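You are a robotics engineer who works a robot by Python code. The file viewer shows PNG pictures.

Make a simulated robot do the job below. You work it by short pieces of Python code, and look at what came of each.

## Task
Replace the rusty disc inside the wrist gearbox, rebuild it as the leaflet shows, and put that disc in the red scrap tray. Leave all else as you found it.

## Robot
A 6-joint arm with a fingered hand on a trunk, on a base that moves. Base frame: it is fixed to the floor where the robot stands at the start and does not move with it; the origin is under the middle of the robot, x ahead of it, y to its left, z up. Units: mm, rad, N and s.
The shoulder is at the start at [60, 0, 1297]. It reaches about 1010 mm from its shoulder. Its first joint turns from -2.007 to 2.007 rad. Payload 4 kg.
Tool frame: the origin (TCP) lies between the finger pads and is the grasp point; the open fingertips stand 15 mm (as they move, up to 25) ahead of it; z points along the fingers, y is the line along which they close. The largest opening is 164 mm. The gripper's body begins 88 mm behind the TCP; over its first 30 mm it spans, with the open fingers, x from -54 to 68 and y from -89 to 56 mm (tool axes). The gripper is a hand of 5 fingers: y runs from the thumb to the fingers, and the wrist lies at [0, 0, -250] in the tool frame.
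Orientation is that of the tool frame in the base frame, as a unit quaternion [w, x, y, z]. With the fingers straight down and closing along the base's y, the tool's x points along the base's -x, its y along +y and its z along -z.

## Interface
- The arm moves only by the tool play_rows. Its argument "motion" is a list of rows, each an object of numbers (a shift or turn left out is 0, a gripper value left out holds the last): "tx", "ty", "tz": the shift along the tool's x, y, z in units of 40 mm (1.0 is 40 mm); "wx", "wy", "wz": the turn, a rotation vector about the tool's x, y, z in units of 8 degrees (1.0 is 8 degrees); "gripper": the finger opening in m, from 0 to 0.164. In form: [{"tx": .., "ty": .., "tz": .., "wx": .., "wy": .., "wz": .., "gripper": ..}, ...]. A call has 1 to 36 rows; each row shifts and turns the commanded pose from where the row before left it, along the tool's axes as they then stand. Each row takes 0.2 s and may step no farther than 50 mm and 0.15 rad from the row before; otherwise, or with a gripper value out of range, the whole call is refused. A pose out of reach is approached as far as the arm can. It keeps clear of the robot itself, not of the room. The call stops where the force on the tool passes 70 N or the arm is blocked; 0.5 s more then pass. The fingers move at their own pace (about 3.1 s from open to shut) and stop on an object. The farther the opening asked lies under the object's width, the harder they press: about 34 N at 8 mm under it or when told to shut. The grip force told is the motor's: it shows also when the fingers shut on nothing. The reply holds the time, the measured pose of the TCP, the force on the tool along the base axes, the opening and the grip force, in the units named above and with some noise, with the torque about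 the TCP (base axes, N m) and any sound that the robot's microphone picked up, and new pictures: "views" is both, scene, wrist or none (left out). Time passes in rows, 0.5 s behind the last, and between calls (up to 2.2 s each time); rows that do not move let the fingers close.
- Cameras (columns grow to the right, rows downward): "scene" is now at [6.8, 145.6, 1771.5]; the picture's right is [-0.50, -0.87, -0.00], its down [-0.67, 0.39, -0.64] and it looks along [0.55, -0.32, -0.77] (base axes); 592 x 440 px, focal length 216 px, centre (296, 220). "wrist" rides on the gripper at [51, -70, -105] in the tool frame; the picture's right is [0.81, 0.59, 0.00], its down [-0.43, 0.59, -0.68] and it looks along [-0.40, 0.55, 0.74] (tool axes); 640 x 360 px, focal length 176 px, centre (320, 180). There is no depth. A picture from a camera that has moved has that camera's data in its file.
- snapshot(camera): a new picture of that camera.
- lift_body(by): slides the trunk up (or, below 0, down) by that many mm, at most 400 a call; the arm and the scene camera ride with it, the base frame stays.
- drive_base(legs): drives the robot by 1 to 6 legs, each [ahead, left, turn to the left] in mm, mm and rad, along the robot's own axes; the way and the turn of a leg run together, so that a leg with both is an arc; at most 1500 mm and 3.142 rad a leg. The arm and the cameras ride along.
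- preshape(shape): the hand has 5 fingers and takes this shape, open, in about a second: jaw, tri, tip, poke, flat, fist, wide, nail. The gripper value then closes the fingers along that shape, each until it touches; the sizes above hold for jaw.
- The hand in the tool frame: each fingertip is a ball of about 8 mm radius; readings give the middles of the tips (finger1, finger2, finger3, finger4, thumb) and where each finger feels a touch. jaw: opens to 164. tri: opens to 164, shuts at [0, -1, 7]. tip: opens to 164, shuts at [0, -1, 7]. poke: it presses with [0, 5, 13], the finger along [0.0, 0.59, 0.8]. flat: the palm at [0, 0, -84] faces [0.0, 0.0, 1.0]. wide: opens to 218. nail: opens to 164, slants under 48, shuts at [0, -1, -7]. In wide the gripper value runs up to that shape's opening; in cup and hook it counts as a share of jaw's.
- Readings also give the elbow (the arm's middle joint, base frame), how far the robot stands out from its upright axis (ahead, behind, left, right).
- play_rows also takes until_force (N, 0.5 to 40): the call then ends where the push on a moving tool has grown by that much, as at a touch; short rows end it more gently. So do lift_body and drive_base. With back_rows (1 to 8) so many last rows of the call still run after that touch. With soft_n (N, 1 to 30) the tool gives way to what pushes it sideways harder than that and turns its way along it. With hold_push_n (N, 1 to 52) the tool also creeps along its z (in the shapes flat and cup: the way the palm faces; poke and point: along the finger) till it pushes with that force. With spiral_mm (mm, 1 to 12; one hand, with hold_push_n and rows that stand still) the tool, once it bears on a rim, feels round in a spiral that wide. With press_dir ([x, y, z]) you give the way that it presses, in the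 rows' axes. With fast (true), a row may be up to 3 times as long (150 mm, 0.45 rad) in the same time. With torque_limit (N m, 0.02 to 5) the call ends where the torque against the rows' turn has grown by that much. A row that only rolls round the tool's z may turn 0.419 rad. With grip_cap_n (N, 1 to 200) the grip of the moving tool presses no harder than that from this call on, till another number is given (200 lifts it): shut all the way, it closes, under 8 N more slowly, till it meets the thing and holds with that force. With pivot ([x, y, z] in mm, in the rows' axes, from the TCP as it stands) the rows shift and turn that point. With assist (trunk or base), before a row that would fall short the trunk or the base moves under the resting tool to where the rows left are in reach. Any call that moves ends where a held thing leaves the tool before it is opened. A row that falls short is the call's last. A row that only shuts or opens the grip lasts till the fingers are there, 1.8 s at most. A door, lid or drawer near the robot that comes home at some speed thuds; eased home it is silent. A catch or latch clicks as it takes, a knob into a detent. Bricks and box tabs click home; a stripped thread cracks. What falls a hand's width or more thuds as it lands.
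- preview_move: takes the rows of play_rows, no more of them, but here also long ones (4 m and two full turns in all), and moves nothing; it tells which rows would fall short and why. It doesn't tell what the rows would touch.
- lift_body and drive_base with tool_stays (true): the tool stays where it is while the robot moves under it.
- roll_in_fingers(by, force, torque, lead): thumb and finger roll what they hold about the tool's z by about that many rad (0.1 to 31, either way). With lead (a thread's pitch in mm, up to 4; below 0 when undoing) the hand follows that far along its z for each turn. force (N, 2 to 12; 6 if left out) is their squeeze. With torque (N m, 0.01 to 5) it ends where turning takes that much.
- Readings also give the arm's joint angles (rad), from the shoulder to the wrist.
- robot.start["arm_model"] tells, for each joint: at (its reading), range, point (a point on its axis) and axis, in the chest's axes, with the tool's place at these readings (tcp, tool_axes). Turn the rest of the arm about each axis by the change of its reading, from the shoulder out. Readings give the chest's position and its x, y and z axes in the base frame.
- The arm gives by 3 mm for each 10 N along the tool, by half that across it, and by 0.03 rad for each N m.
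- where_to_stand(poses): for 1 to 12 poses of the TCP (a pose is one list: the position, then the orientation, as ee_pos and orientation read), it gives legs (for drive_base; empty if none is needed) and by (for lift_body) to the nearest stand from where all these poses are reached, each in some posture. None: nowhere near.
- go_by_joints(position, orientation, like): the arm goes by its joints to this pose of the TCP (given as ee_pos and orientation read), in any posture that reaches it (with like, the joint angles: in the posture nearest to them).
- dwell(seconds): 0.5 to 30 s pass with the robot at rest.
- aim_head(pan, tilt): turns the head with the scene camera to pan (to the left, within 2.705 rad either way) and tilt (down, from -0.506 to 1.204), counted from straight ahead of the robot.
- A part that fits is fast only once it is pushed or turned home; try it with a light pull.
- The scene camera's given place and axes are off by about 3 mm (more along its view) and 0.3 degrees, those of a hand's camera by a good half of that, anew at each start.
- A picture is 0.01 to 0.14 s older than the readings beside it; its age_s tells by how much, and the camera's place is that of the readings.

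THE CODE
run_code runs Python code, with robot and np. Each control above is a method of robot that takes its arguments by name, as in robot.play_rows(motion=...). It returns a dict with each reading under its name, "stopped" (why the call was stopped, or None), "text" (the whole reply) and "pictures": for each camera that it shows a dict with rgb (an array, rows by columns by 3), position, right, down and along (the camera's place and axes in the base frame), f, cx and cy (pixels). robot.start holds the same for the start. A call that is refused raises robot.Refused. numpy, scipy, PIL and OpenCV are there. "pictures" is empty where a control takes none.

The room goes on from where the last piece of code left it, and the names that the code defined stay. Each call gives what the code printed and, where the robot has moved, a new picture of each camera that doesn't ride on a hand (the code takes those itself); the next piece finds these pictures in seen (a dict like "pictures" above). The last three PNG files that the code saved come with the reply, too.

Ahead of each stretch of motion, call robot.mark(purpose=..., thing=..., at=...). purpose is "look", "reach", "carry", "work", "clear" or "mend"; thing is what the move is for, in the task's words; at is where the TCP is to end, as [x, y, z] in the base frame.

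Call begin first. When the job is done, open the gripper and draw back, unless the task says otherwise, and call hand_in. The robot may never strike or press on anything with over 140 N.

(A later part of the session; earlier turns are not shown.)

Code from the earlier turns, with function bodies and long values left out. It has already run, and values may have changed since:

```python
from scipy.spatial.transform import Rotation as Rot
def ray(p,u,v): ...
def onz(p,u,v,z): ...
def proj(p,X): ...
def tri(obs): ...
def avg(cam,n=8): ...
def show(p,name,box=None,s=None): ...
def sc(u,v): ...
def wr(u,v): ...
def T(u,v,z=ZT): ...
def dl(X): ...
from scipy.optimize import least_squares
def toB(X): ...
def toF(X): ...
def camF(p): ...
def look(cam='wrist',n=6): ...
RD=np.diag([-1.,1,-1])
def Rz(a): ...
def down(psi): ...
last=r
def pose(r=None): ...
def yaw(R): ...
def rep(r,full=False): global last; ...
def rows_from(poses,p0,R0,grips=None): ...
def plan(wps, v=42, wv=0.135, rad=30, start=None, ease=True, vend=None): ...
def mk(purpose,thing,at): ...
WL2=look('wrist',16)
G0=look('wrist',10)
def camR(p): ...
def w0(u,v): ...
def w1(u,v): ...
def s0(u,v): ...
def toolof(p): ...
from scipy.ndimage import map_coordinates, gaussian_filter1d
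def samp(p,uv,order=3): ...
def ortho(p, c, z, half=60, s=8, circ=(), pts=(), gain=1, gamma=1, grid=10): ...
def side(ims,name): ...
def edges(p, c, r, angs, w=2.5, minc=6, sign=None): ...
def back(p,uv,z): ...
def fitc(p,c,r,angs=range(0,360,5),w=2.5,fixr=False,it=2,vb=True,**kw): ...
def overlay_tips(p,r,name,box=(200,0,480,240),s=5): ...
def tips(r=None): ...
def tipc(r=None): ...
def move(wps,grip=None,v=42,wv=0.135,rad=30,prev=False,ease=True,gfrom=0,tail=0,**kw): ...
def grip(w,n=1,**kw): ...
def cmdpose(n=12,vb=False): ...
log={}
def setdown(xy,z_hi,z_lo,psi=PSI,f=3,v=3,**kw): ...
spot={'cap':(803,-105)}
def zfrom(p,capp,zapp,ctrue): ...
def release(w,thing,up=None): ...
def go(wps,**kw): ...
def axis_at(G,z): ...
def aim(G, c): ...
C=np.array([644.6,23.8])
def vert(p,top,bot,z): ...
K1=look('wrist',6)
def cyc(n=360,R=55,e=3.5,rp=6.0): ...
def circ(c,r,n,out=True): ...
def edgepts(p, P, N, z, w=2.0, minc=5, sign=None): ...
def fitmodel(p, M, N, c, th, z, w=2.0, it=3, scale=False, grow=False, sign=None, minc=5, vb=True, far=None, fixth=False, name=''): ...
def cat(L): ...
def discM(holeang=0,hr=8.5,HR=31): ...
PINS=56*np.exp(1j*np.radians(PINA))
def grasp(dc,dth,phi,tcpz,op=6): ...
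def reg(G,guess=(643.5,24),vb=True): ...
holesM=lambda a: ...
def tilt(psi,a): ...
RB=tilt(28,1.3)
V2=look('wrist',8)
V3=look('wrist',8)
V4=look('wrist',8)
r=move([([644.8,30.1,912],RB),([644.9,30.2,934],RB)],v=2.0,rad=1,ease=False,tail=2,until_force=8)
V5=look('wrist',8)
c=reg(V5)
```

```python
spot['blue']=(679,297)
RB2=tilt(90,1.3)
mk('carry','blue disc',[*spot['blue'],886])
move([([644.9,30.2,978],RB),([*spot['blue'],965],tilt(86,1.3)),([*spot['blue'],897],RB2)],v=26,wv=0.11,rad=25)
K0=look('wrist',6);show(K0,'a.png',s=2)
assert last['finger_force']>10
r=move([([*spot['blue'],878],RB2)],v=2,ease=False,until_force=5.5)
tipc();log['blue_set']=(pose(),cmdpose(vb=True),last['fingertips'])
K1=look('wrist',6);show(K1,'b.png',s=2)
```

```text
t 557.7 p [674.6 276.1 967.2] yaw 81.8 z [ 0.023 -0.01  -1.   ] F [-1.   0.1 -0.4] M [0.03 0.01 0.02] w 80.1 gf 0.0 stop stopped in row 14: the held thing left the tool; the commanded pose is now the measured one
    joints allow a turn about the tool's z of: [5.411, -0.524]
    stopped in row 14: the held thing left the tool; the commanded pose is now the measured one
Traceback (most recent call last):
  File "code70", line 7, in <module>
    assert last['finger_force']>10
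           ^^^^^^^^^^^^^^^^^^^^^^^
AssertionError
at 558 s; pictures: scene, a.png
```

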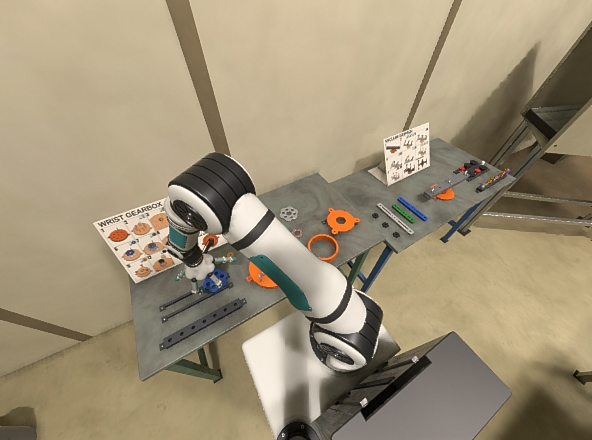

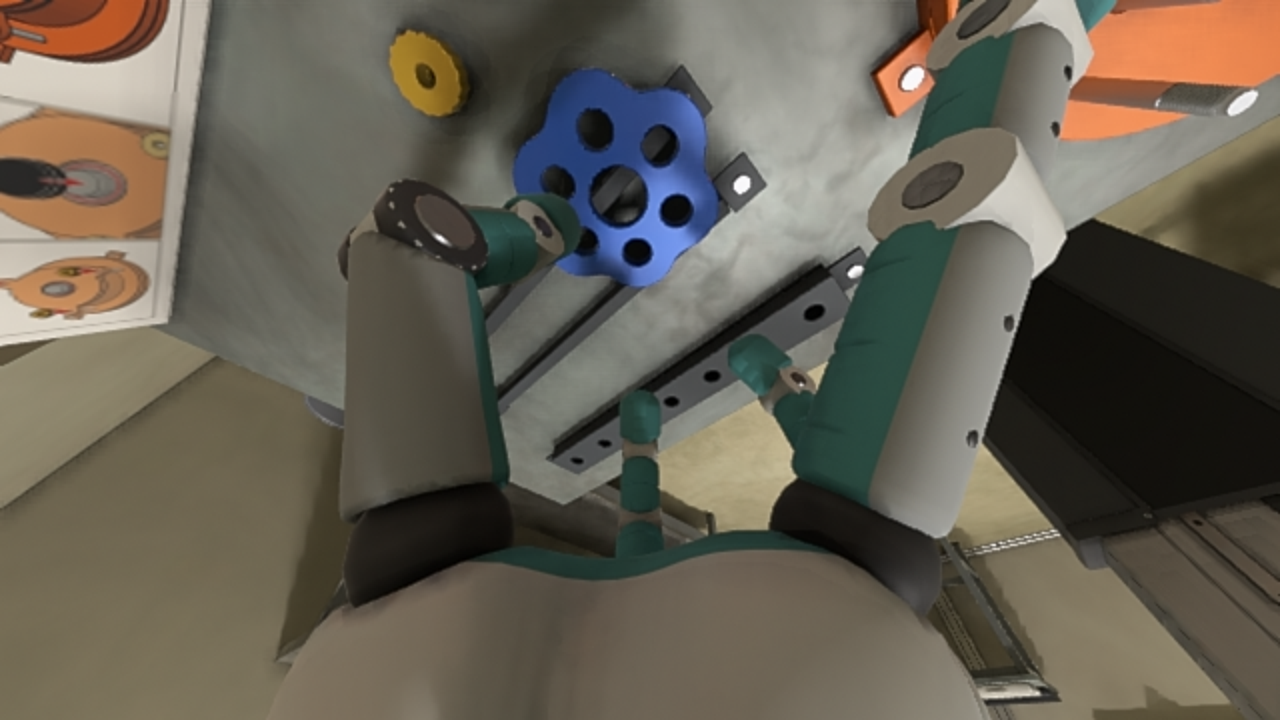

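```python
KB=look('wrist',12);log['blue_fell']=KB
side([ortho(KB,(690,270),882,75,7,gamma=.7)],'a.png')
def intool(G):
    # camera in a tool-fixed frame whose z is up (tool yaw 0), TCP at origin
    p,R=toolof(G);Q=RD@R.T
    q=dict(G);q['position']=Q@(G['position']-p)
    for k in('right','down','along'):q[k]=Q@G[k]
    return q
for nm,G in(('grip',log['hub_grip'][3]),('up',log['hub_up'][1]),('set',log['hub_setpic']),('rel',log['hub_rel'])):
    Q=intool(G);print(nm,end=' ');fitc(Q,(0,0,3),14.6,range(0,360,4),w=2.5);print('     ',end='');fitc(Q,(0,0,-26),38,range(150,330,4),w=2.5)
def fit6(G,M,N,c,th,z,w=2.0,it=3,tilt0=(0,0),vb=True,name=''):
    # full pose of a flat outline
    x=np.array([c[0],c[1],z,np.radians(th),*tilt0],float)
    def pts(x,P):
        R=Rot.from_rotvec([x[4],x[5],0]).as_matrix()@Rot.from_rotvec([0,0,x[3]]).as_matrix()
        return np.stack([P.real,P.imag,np.zeros(P.shape)],-1)@R.T+x[:3]
    for k in range(it):
        ww=w if k==0 else 1.5;t=np.linspace(-ww,ww,41)
        uv=proj(G,pts(x,M[:,None]+N[:,None]*t));col=samp(G,uv)
        m=np.linalg.norm(gaussian_filter1d(col,1.5,axis=1,order=1,mode='nearest'),axis=-1)*20/ww
        kk=np.clip(m.argmax(1),1,39);i=np.arange(len(M));ok=(m.argmax(1)==kk)&(m[i,kk]>5)
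        den=m[i,kk-1]-2*m[i,kk]+m[i,kk+1];dk=np.clip(0.5*(m[i,kk-1]-m[i,kk+1])/np.where(abs(den)>1e-9,den,1),-1,1)
        tan=uv[i,kk+1]-uv[i,kk-1];E=uv[i,kk]+dk[:,None]*tan/2
        def f(x):
            a=proj(G,pts(x,M[ok]));b=proj(G,pts(x,M[ok]+0.2j*N[ok]))-a;b/=np.linalg.norm(b,axis=1)[:,None]
            d=E[ok]-a;return d[:,0]*b[:,1]-d[:,1]*b[:,0]
        o=least_squares(f,x,loss='cauchy',f_scale=.3,x_scale=[1,1,1,.02,.02,.02]);x=o.x
    if vb: print(name,'c',x[:3].round(2),'th %.2f'%np.degrees(x[3]),'tilt',np.degrees(x[4:]).round(2),'n',ok.sum(),'inl',(abs(o.fun)<.5).sum())
    return x
DM=cat([holesM(0),circ(0,15.2,40,False)])
for nm,G,z in(('V2',V2,-1.5),('V3',V3,-2.5),('V4',V4,-3),('V5',V5,-4)):
    fit6(intool(G),*DM,(0,-4),0.8,z,w=2.5,name=nm)
```

```text
grip circle [-0.78 -1.2   3.  ] r 14.58 n 90 med res 0.13 inl 80
     circle [ -1.31  -1.43 -26.  ] r 38.68 n 44 med res 0.14 inl 34
up circle [-0.82 -1.47  3.  ] r 14.44 n 90 med res 0.11 inl 75
     circle [ -0.67  -1.67 -26.  ] r 38.85 n 45 med res 0.41 inl 26
set circle [-0.39 -1.93  3.  ] r 14.51 n 90 med res 0.14 inl 80
     circle [ -1.19  -2.25 -26.  ] r 38.14 n 45 med res 0.28 inl 32
rel circle [-0.39 -1.04  3.  ] r 14.65 n 89 med res 0.11 inl 77
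     circle [ -2.39  -1.94 -26.  ] r 37.75 n 45 med res 0.45 inl 23
V2 c [-2.27 -3.59 -0.93] th 0.74 tilt [0.97 0.17] n 184 inl 129
V3 c [-1.79 -3.55 -1.82] th 0.69 tilt [ 1.25 -0.17] n 184 inl 139
V4 c [-1.73 -3.38 -2.05] th 0.65 tilt [ 1.3  -0.05] n 184 inl 137
V5 c [-2.47 -3.7  -2.41] th 1.24 tilt [1.29 0.27] n 184 inl 128
at 558 s; pictures: a.png
```

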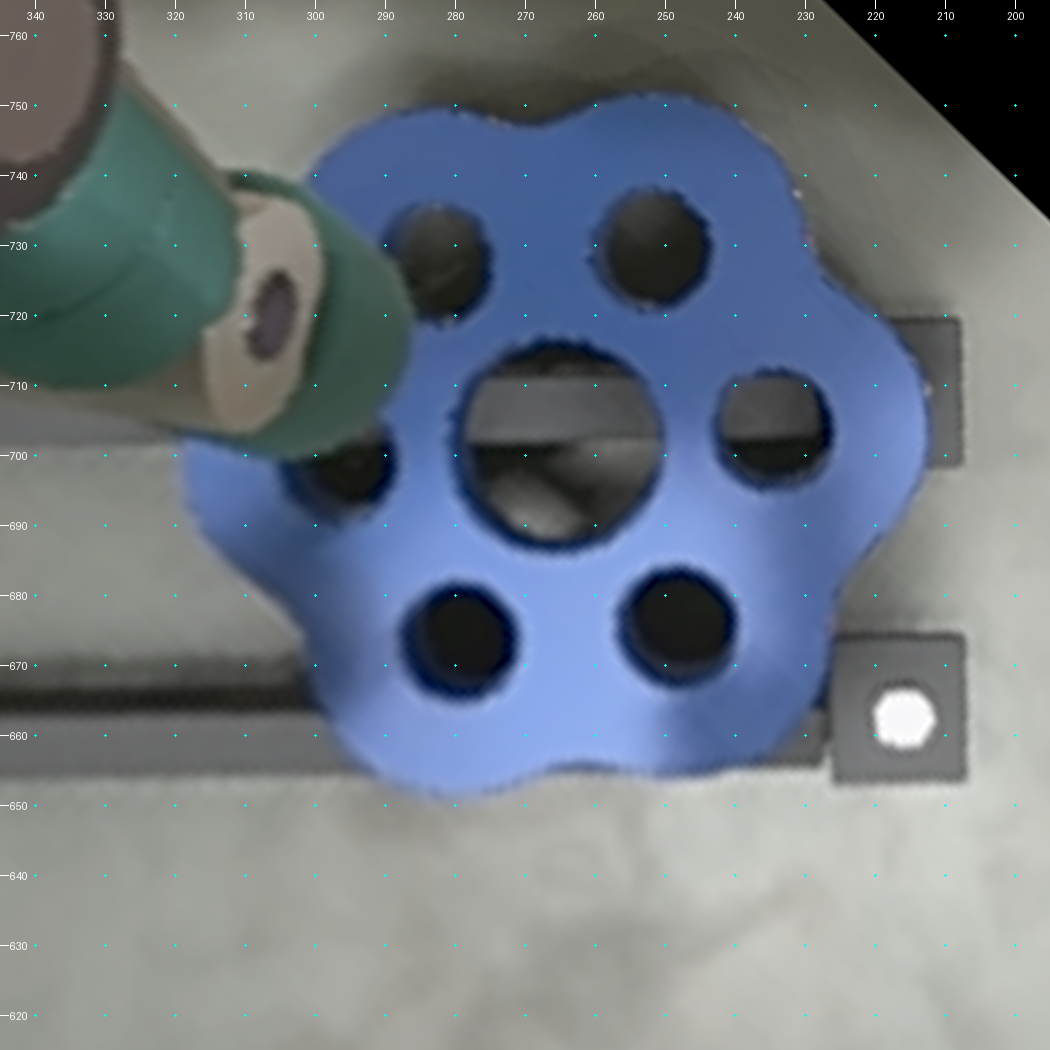

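```python
fit6(KB,*DM,(701.3,265.3),-86%60+0,882,w=3,name='blue')
mk('reach','black cam',[643.8,28.3,908])
move([([665,200,985],down(50)),([643.8,28.3,985],down(-28)),([643.8,28.3,945],down(-30))],v=30,wv=0.14,grip=44,rad=30)
V0=look('wrist',12);log['cam0']=V0;show(V0,'a.png',(200,20,440,240),5)
c=reg(V0)
side([ortho(V0,C,892,62,6,gamma=.6),ortho(V0,C,902,20,18,gamma=.5,grid=5)],'b.png')
```

```text
blue c [702.01 264.36 886.27] th 34.02 tilt [-0.53  1.07] n 179 inl 119
t 561.6 p [644.5  27.8 945.1] yaw -29.7 z [ 0.     0.002 -1.   ] F [ 0.3  0.  -0.4] M [-0.01 -0.    0.01] w 44.3 gf 0.1 stop None
    joints allow a turn about the tool's z of: [4.014, -1.92]
pins c [644.28  23.38] th -0.00 s 1.0000 g 0.36 n 89 inl 56 med 0.35 z 913.5
at 562 s; pictures: scene, a.png, b.png
```

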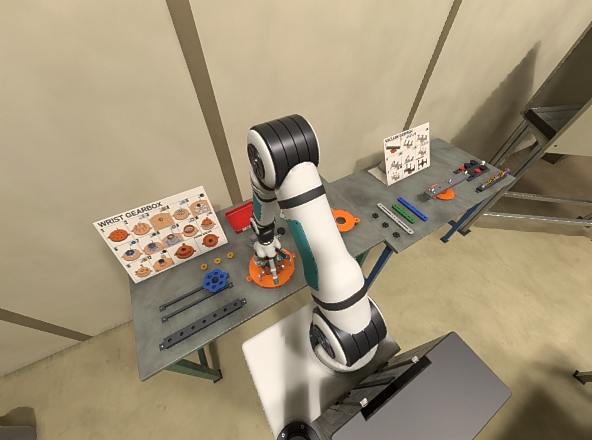

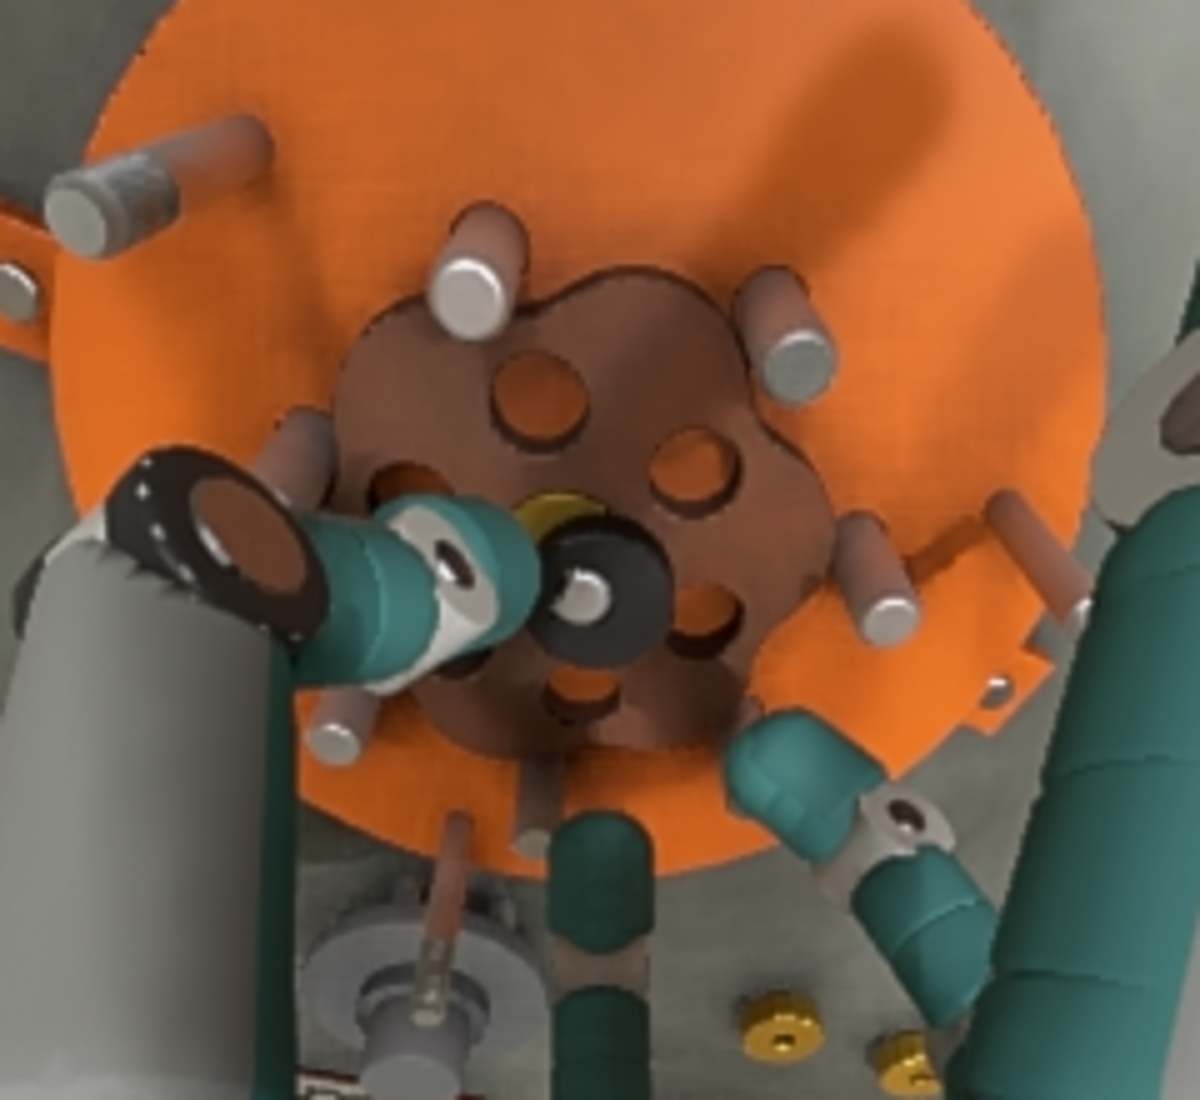

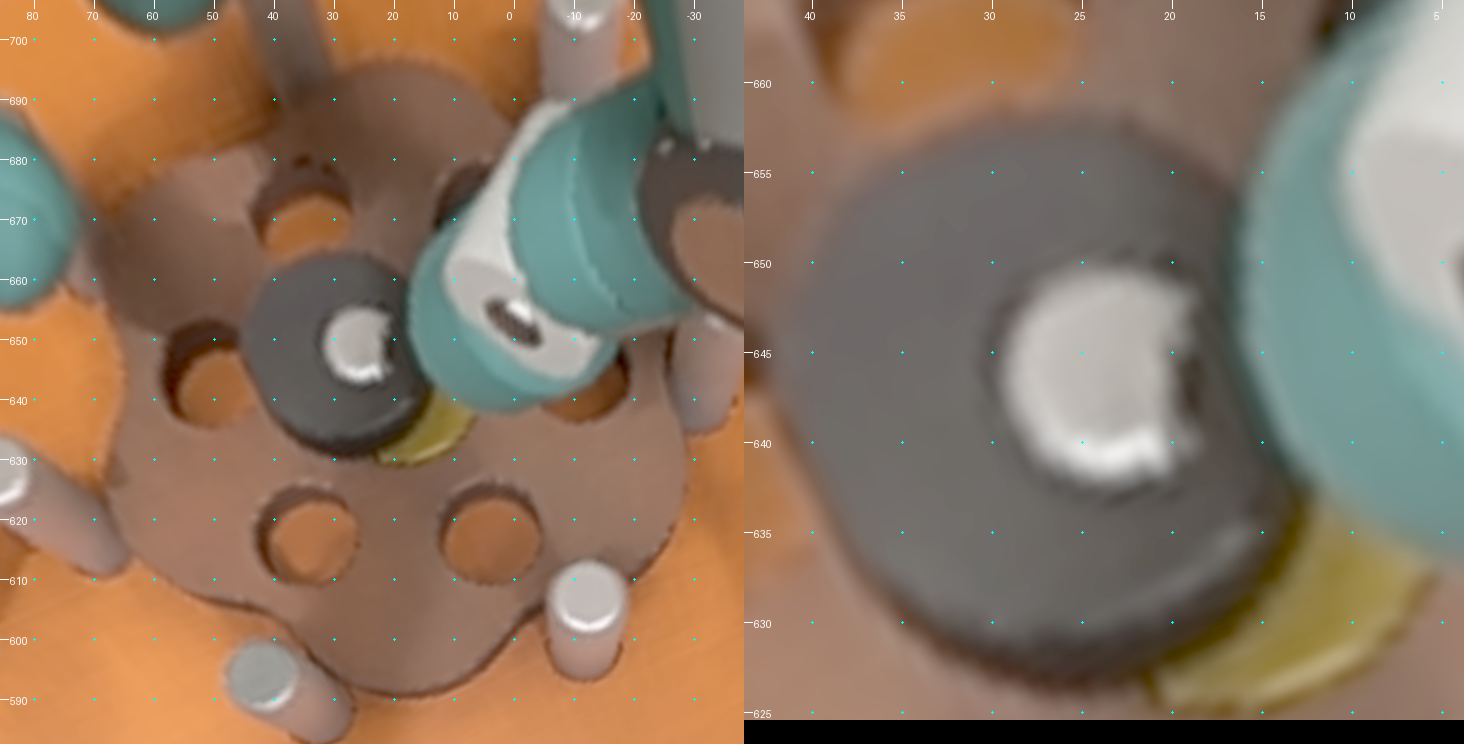

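```python
cc,_,_=fitc(V0,(643.5,27.2,902),14.3,range(-20,170,4),w=1.5,fixr=True);t=aim(V0,cc)
t=np.array([643.4,28.0]) if np.linalg.norm(t-[643.4,28])>2 else (t+[643.4,28])/2
move([([*t,915],down(-30))],v=12,grip=39,until_force=4)
assert not last['stopped']
r=move([([*t,901],down(-30))],v=2,ease=False,until_force=7)
tipc();cmdpose(vb=True)
V1=look('wrist',8)
cc,_,_=fitc(V1,(643.5,27.2,902),14.3,range(-60,200,4),w=2,fixr=True);aim(V1,cc)
show(V1,'a.png',(240,80,400,220),8)
```

```text
circle [644.14  28.01 902.  ] r 14.30 n 48 med res 0.27 inl 31
  off [0.25 0.38] aim [644.03  28.35] camz-cmdz -0.3
t 563.4 p [641.5  28.  914.8] yaw -29.7 z [ 0.     0.002 -1.   ] F [-0.5  0.5 -0.4] M [ 0.01 -0.01 -0.01] w 39.3 gf 0.2 stop None
    joints allow a turn about the tool's z of: [4.014, -1.92]
t 565.2 p [643.6  27.3 908.3] yaw -30.2 z [-0.002  0.002 -1.   ] F [ 0.8  0.7 -0.2] M [-0.03 -0.02 -0.01] w 38.9 gf 0.1 stop stopped in row 7: the force on the tool changed by as much as was asked; the commanded pose now lies on the row's line, as far along as the tool got
    joints allow a turn about the tool's z of: [4.014, -1.92]
    stopped in row 7: the force on the tool changed by as much as was asked; the commanded pose now lies on the row's line, as far along as the tool got
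  tips centre [644.69  27.25] dia 38.4 z [901.6 902.1 902.1]
  cmd [643.19  28.23 907.45] yaw -30.1 [-6.0e-04  1.3e-03 -1.0e+00] meas-cmd [ 0.4 -0.9  0.8]
circle [643.69  27.56 902.  ] r 14.30 n 63 med res 0.42 inl 38
  off [-0.45 -0.55] aim [642.86  27.79] camz-cmdz -1.2
at 565 s; pictures: scene, a.png
```

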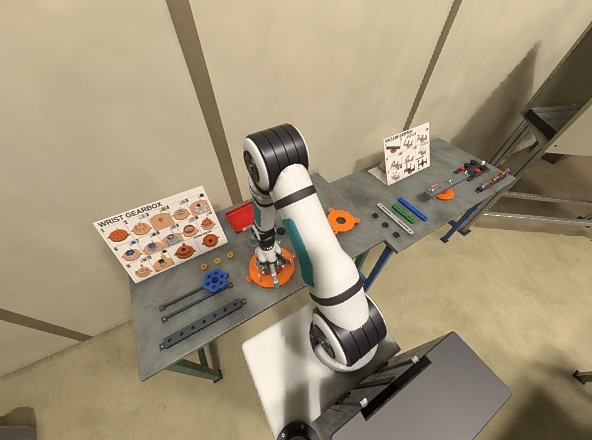

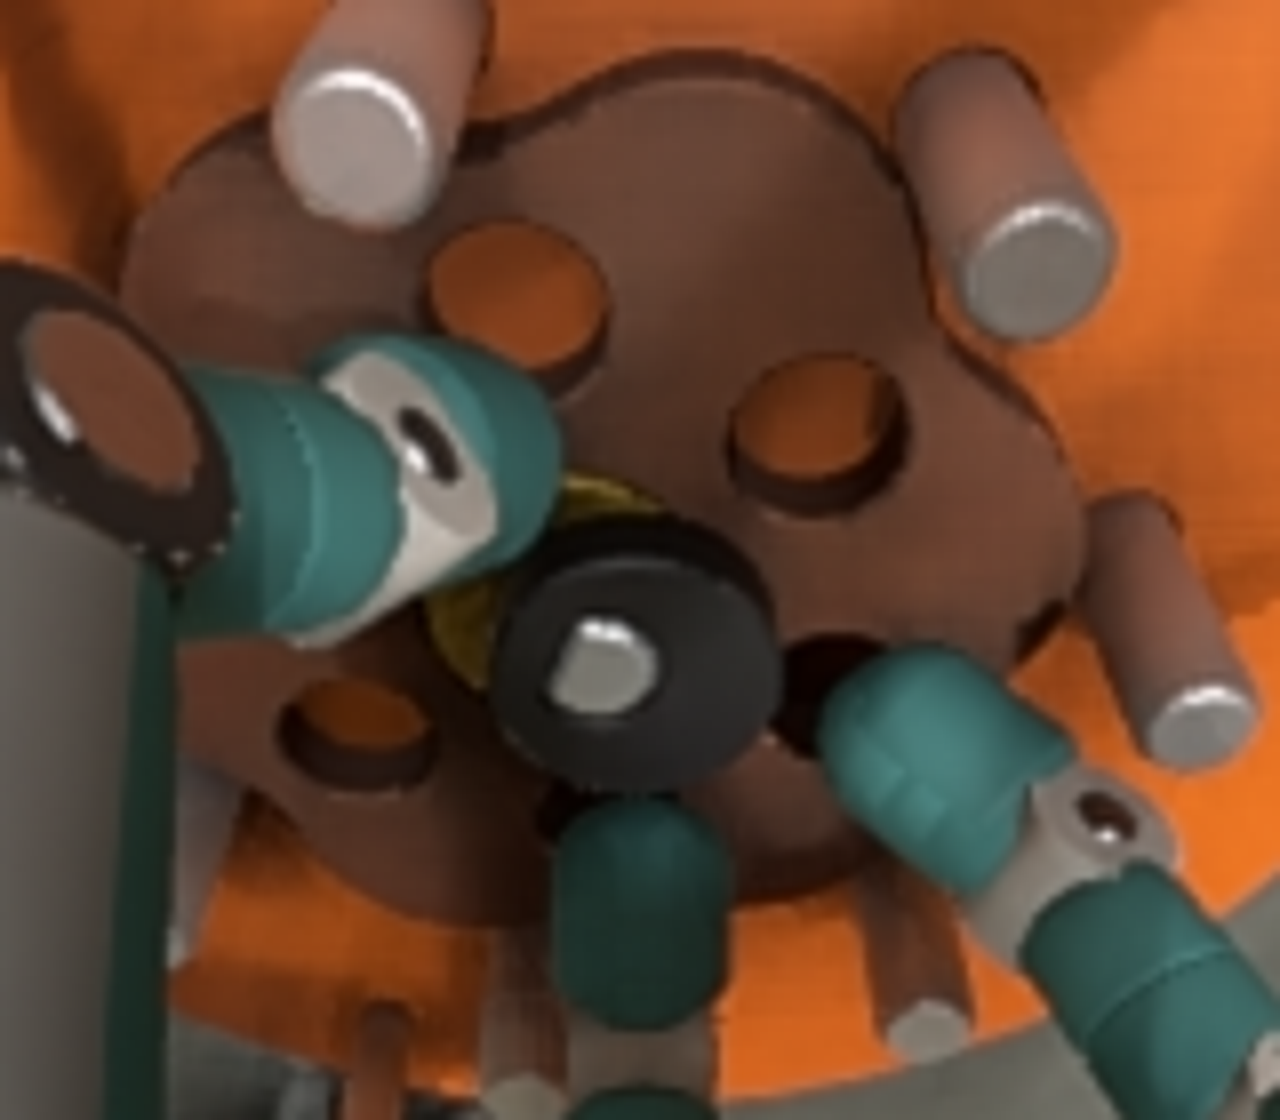

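```python
Z={'tx':0}
r=rep(robot.play_rows(motion=[Z]*5+[{'gripper':0.016}]+[Z]*2,hold_push_n=6,grip_cap_n=9))
tipc();cmdpose(vb=True);print(r['fingertips'])
V2=look('wrist',8)
cc,_,_=fitc(V2,(643.5,27.2,902),14.3,range(-60,200,4),w=2,fixr=True);aim(V2,cc)
show(V2,'a.png',(240,80,400,220),8)
```

```text
t 567.3 p [643.8  29.5 905.6] yaw -30.2 z [ 0.002  0.002 -1.   ] F [ 1.6 -0.1  1.4] M [ 0.02 -0.02  0.  ] w 27.6 gf 8.4 stop None
    mean force: [-0.78, -0.4, 5.48]
    touch: [-, [9.9, 11.4, 8.6], [-9.3, 13.1, 7.6], -, [0.4, -15.0, 5.5]]
    joints allow a turn about the tool's z of: [4.014, -1.92]
  tips centre [645.57  28.8 ] dia 22.4 z [900.7 900.9 900.7]
  cmd [643.71  28.7  905.17] yaw -30.1 [-6.0e-04  2.2e-03 -1.0e+00] meas-cmd [0.1 0.8 0.4]
[[106.3, -35.2, -5.0], [11.1, 14.4, 4.9], [-13.3, 15.7, 4.8], [-105.8, -34.8, -4.7], [-0.1, -18.9, 4.8]]
circle [642.94  27.05 902.  ] r 14.30 n 64 med res 0.73 inl 24
  off [-0.56 -0.77] aim [643.2   27.86] camz-cmdz 0.5
at 567 s; pictures: scene, a.png
```

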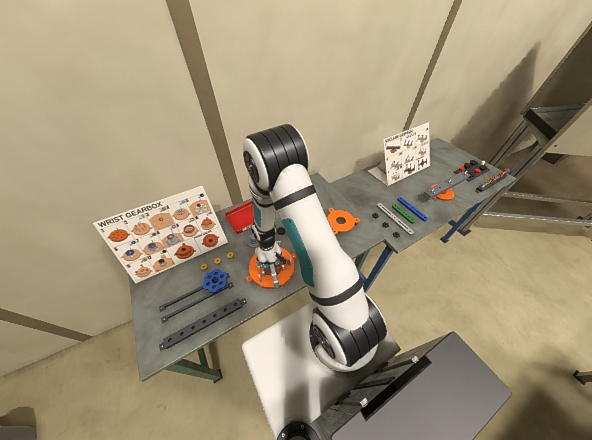

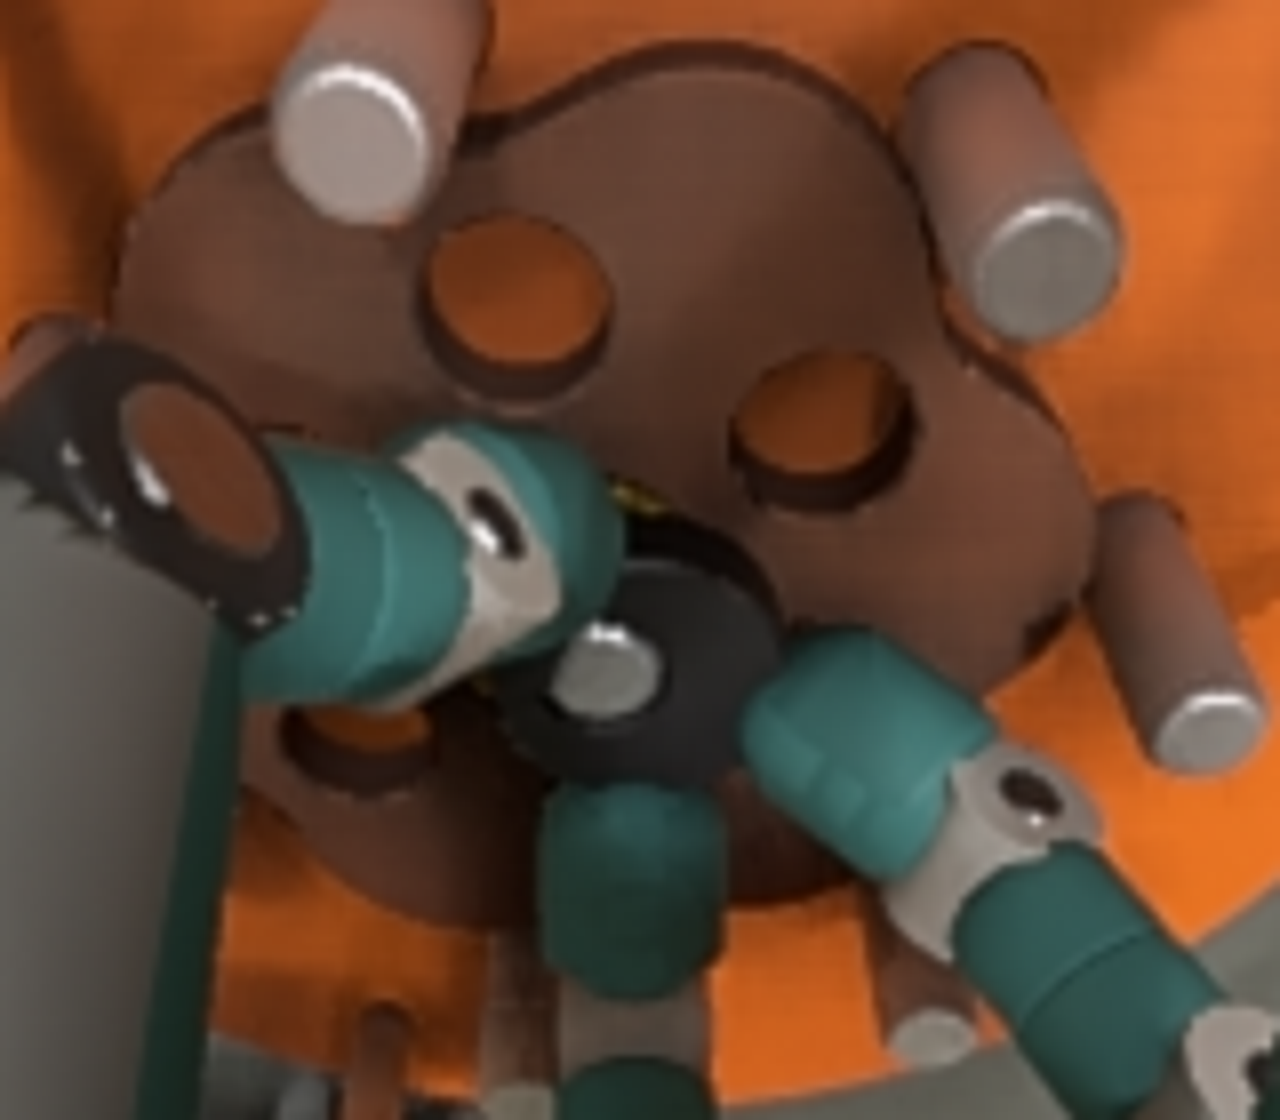

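```python
def sel(M,N,mask): return M[mask],N[mask]
for nm,G in(('V0',V0),('V1',V1),('V2',V2)):
    Q=intool(G);zt=toolof(G)[0][2];print(nm,'toolz %.1f'%zt)
    Mh,Nh=cat([holesM(30),cyc(240,56,3.75,7)])
    x=fit6(Q,Mh,Nh,(3.7,-6.5),30,892-zt,w=2.5,name=' rusty')
    x=fit6(Q,*cat([circ(q,4.8,24) for q in PINS]),(2,-3.5),30,913.5-zt,w=2.5,name=' pins')
Q=intool(V1);zt=toolof(V1)[0][2]
side([ortho(Q,(0,0),900-zt,22,16,gamma=.45,grid=5),ortho(Q,(0,0),892-zt,22,16,gamma=.45,grid=5)],'a.png')
print(Q['position'],zt)
```

```text
V0 toolz 944.9
 rusty c [  3.46  -7.38 -52.74] th 30.59 tilt [ 1.9  -0.94] n 366 inl 207
 pins c [  2.54  -3.34 -30.7 ] th 29.63 tilt [-1.11 -0.1 ] n 155 inl 94
V1 toolz 906.2
 rusty c [  4.25  -6.85 -15.4 ] th 30.23 tilt [ 0.44 -0.69] n 320 inl 177
 pins c [ 3.21 -2.83  5.7 ] th 30.56 tilt [0.96 0.03] n 148 inl 85
V2 toolz 905.5
 rusty c [  3.25  -7.36 -13.96] th 30.85 tilt [ 0.17 -0.6 ] n 319 inl 161
 pins c [ 2.37 -3.92  8.63] th 30.12 tilt [-0.73 -0.18] n 138 inl 88
[-51.  -70.4 106. ] 906.1635408731021
at 567 s; pictures: a.png
```

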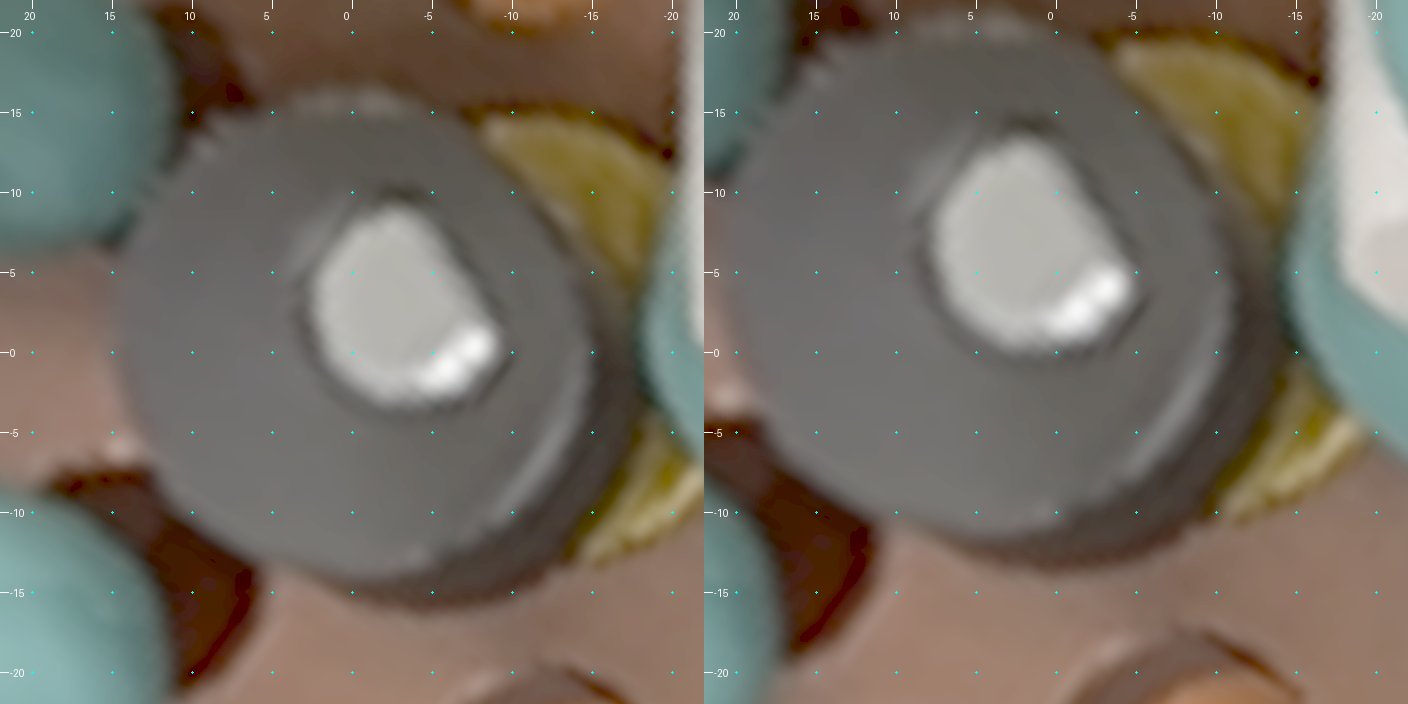

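```python
mk('work','black cam',[643.5,28.2,912])
r=move([([643.5,28.2,911.5],down(-30))],v=2,ease=False,tail=3,until_force=10)
tipc();print(r['fingertips'])
V3=look('wrist',8);show(V3,'a.png',(240,80,400,220),8)
```

```text
t 569.2 p [643.8  28.5 911.7] yaw -30.2 z [ 0.     0.004 -1.   ] F [ 1.9  1.5 -0.5] M [ 0.02 -0.01 -0.01] w 26.7 gf 9.4 stop None
    mean force: [2.75, 0.34, -0.54]
    touch: [-, [7.6, 12.0, 11.1], [-8.6, 12.4, 8.5], -, [-2.1, -15.3, 11.9]]
    joints allow a turn about the tool's z of: [4.014, -1.92]
  tips centre [647.3   28.83] dia 18.9 z [907.6 905.1 908.6]
[[92.4, -30.0, 5.0], [10.8, 12.9, 4.2], [-12.9, 16.3, 6.6], [-99.8, -33.1, 0.6], [0.1, -15.1, 3.0]]
at 569 s; pictures: scene, a.png
```

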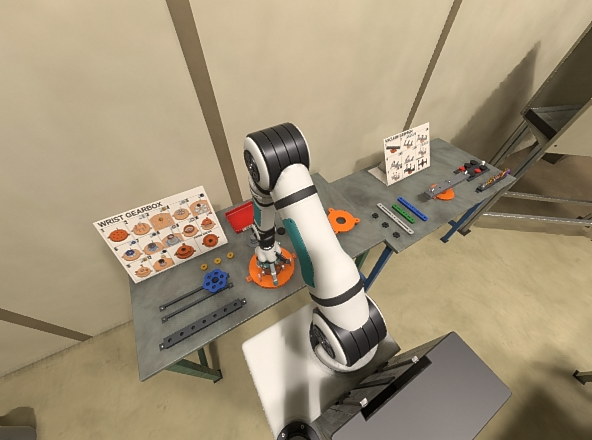

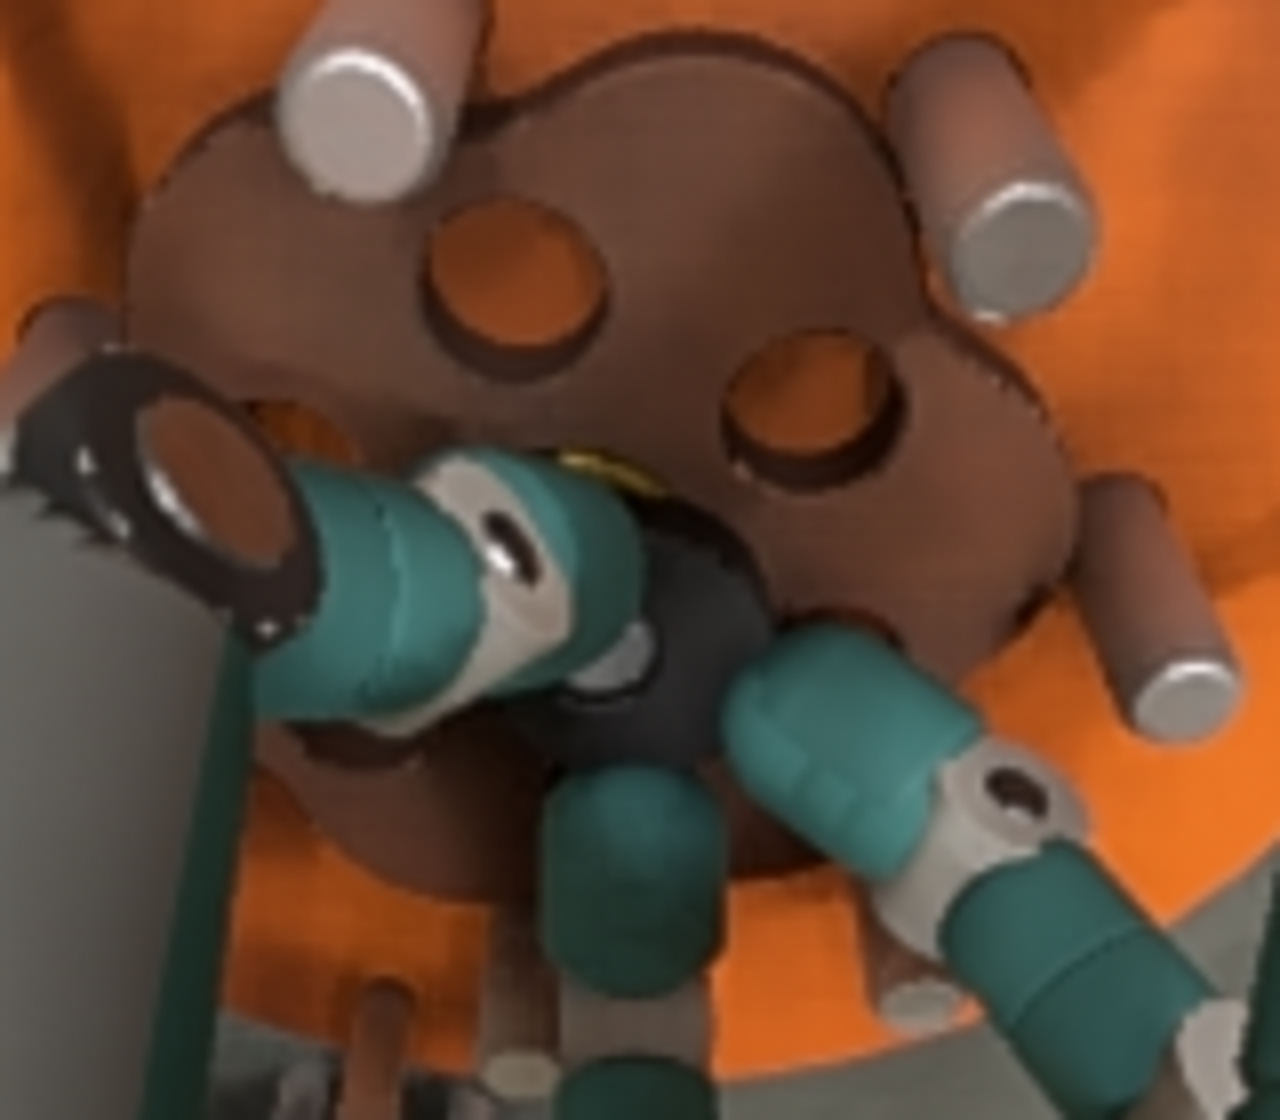

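```python
mk('mend','black cam',[643.5,28.2,965])
go([([643.5,28.2,965],down(-30))],v=20,grip=45)
r=rep(robot.preshape(shape='nail'));print(r['fingertips'])
r=move([([643.5,28.2,940],down(-30))],v=3,grip=39);print(r['fingertips'])
V0=look('wrist',12);show(V0,'a.png',(200,20,440,240),5);show(V0,'b.png',s=2)
```

```text
t 570.5 p [641.5  29.5 967.1] yaw -30.2 z [-0.002  0.002 -1.   ] F [-0.4  0.2  0.1] M [-0.02 -0.02  0.04] w 44.6 gf 0.2 stop None
    joints allow a turn about the tool's z of: [4.014, -1.92]
t 571.4 p [641.3  29.7 967.5] yaw -30.2 z [-0.002  0.002 -1.   ] F [ 0.   0.5 -0.3] M [0.02 0.01 0.01] w 154.4 gf 0.1 stop None
[[112.6, -37.4, -11.0], [52.0, 70.9, 7.5], [-52.0, 72.0, 7.4], [-112.0, -36.8, -10.3], [0.6, -89.3, 7.0]]
t 574.3 p [642.1  29.  939.3] yaw -30.2 z [-0.002  0.002 -1.   ] F [-0.   0.3 -0.5] M [-0.01  0.02  0.01] w 44.1 gf 0.0 stop None
    joints allow a turn about the tool's z of: [4.014, -1.92]
[[112.3, -35.9, -9.7], [15.7, 22.2, -9.4], [-15.6, 22.3, -7.9], [-112.8, -36.4, -11.1], [-0.1, -31.9, -6.2]]
at 574 s; pictures: scene, a.png, b.png
```

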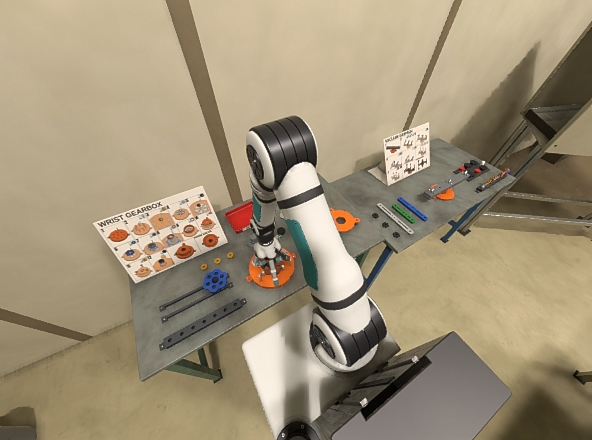

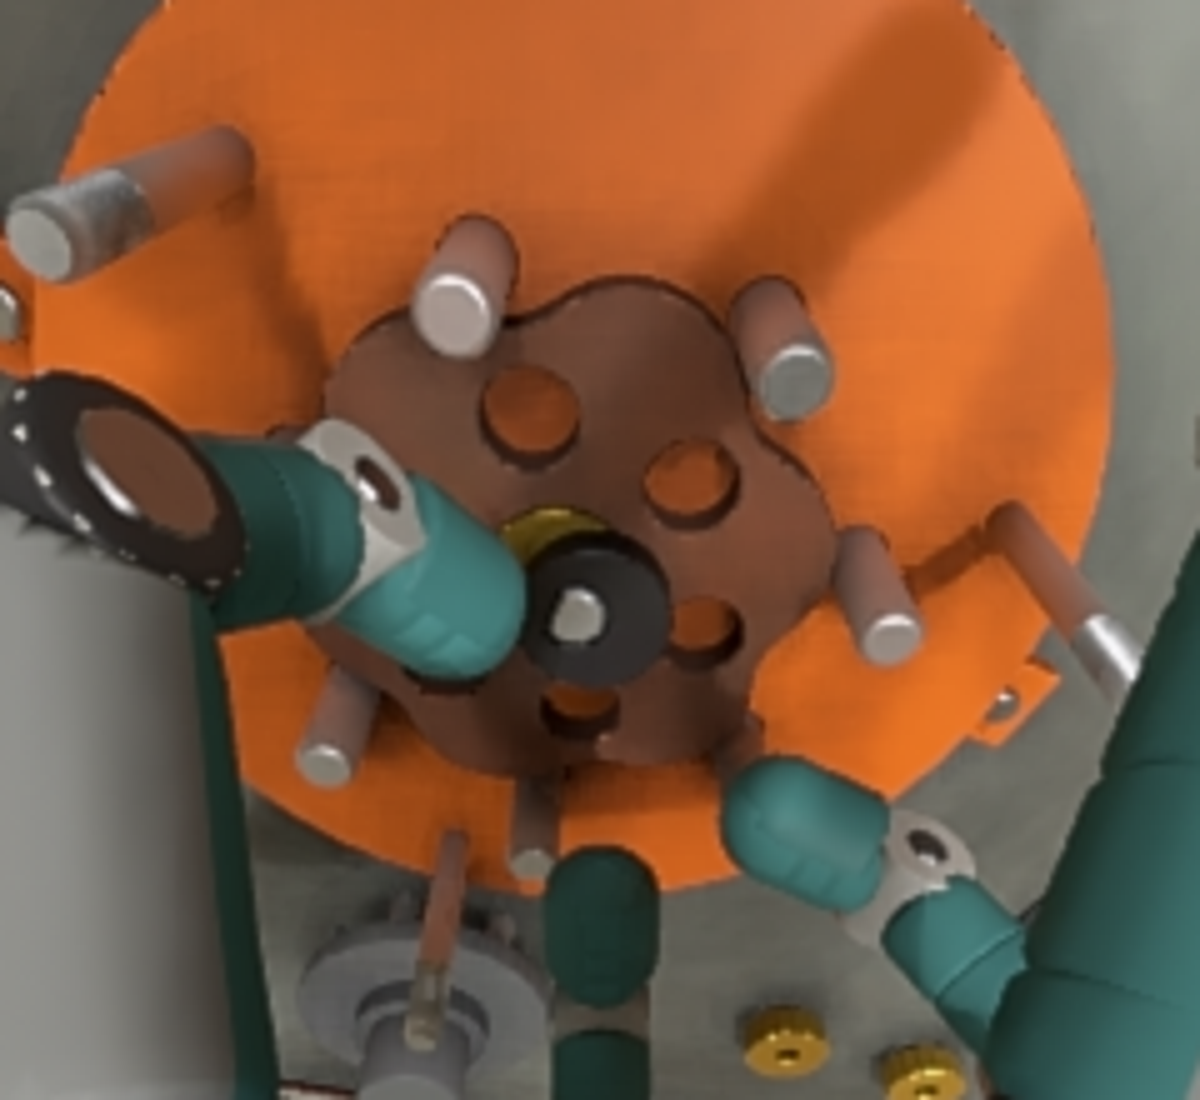

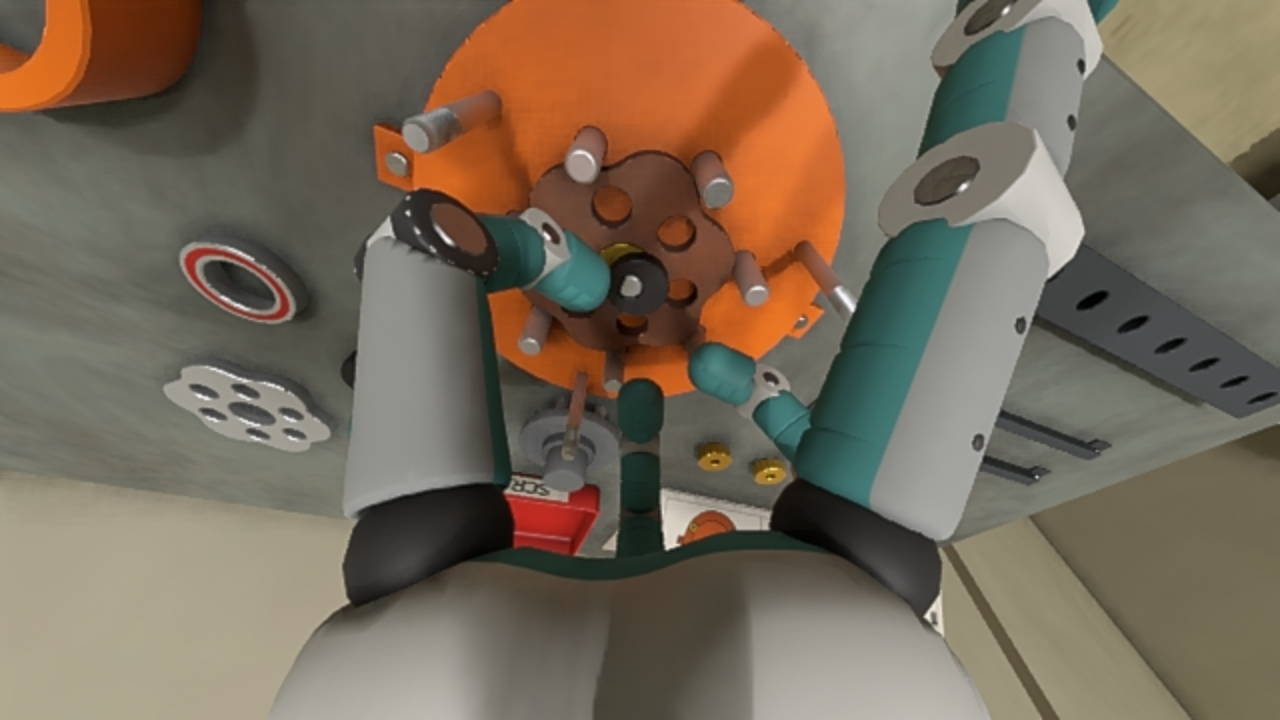

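```python
c=reg(V0)
cc,_,_=fitc(V0,(643.5,27.2,901),14.3,range(-20,200,4),w=2,fixr=True);t=aim(V0,cc)
t=(t+[643.4,28.1])/2
mk('reach','black cam',[*t,895])
move([([*t,920],down(-27)),([*t,899],down(-27))],v=7,rad=1,until_force=3)
tipc();print(last['fingertips'])
V1=look('wrist',8);show(V1,'a.png',(240,80,400,220),8)
cc,_,_=fitc(V1,(643.5,27.2,901),14.3,range(-60,200,4),w=2,fixr=True);aim(V1,cc)
```

```text
pins c [645.35  22.83] th 0.10 s 1.0000 g 0.06 n 86 inl 61 med 0.29 z 913.5 
circle [644.97  27.89 901.  ] r 14.30 n 55 med res 0.37 inl 32
  off [1.1  0.07] aim [644.28  28.23] camz-cmdz 0.4
t 576.5 p [642.8  28.7 899.1] yaw -26.8 z [-0.006 -0.004 -1.   ] F [0.1 0.2 0.7] M [-0.    0.01 -0.01] w 39.1 gf 0.0 stop None
    joints allow a turn about the tool's z of: [4.014, -1.92]
  tips centre [643.62  28.69] dia 38.8 z [908.4 907.  906.5]
[[112.0, -36.2, -11.1], [15.7, 22.2, -9.4], [-16.1, 22.9, -8.1], [-112.2, -35.7, -9.8], [0.0, -27.1, -7.2]]
circle [642.38  27.34 901.  ] r 14.30 n 64 med res 0.38 inl 37
  off [ 1.43 -0.53] aim [645.25  27.97] camz-cmdz -1.0
at 576 s; pictures: scene, a.png
```

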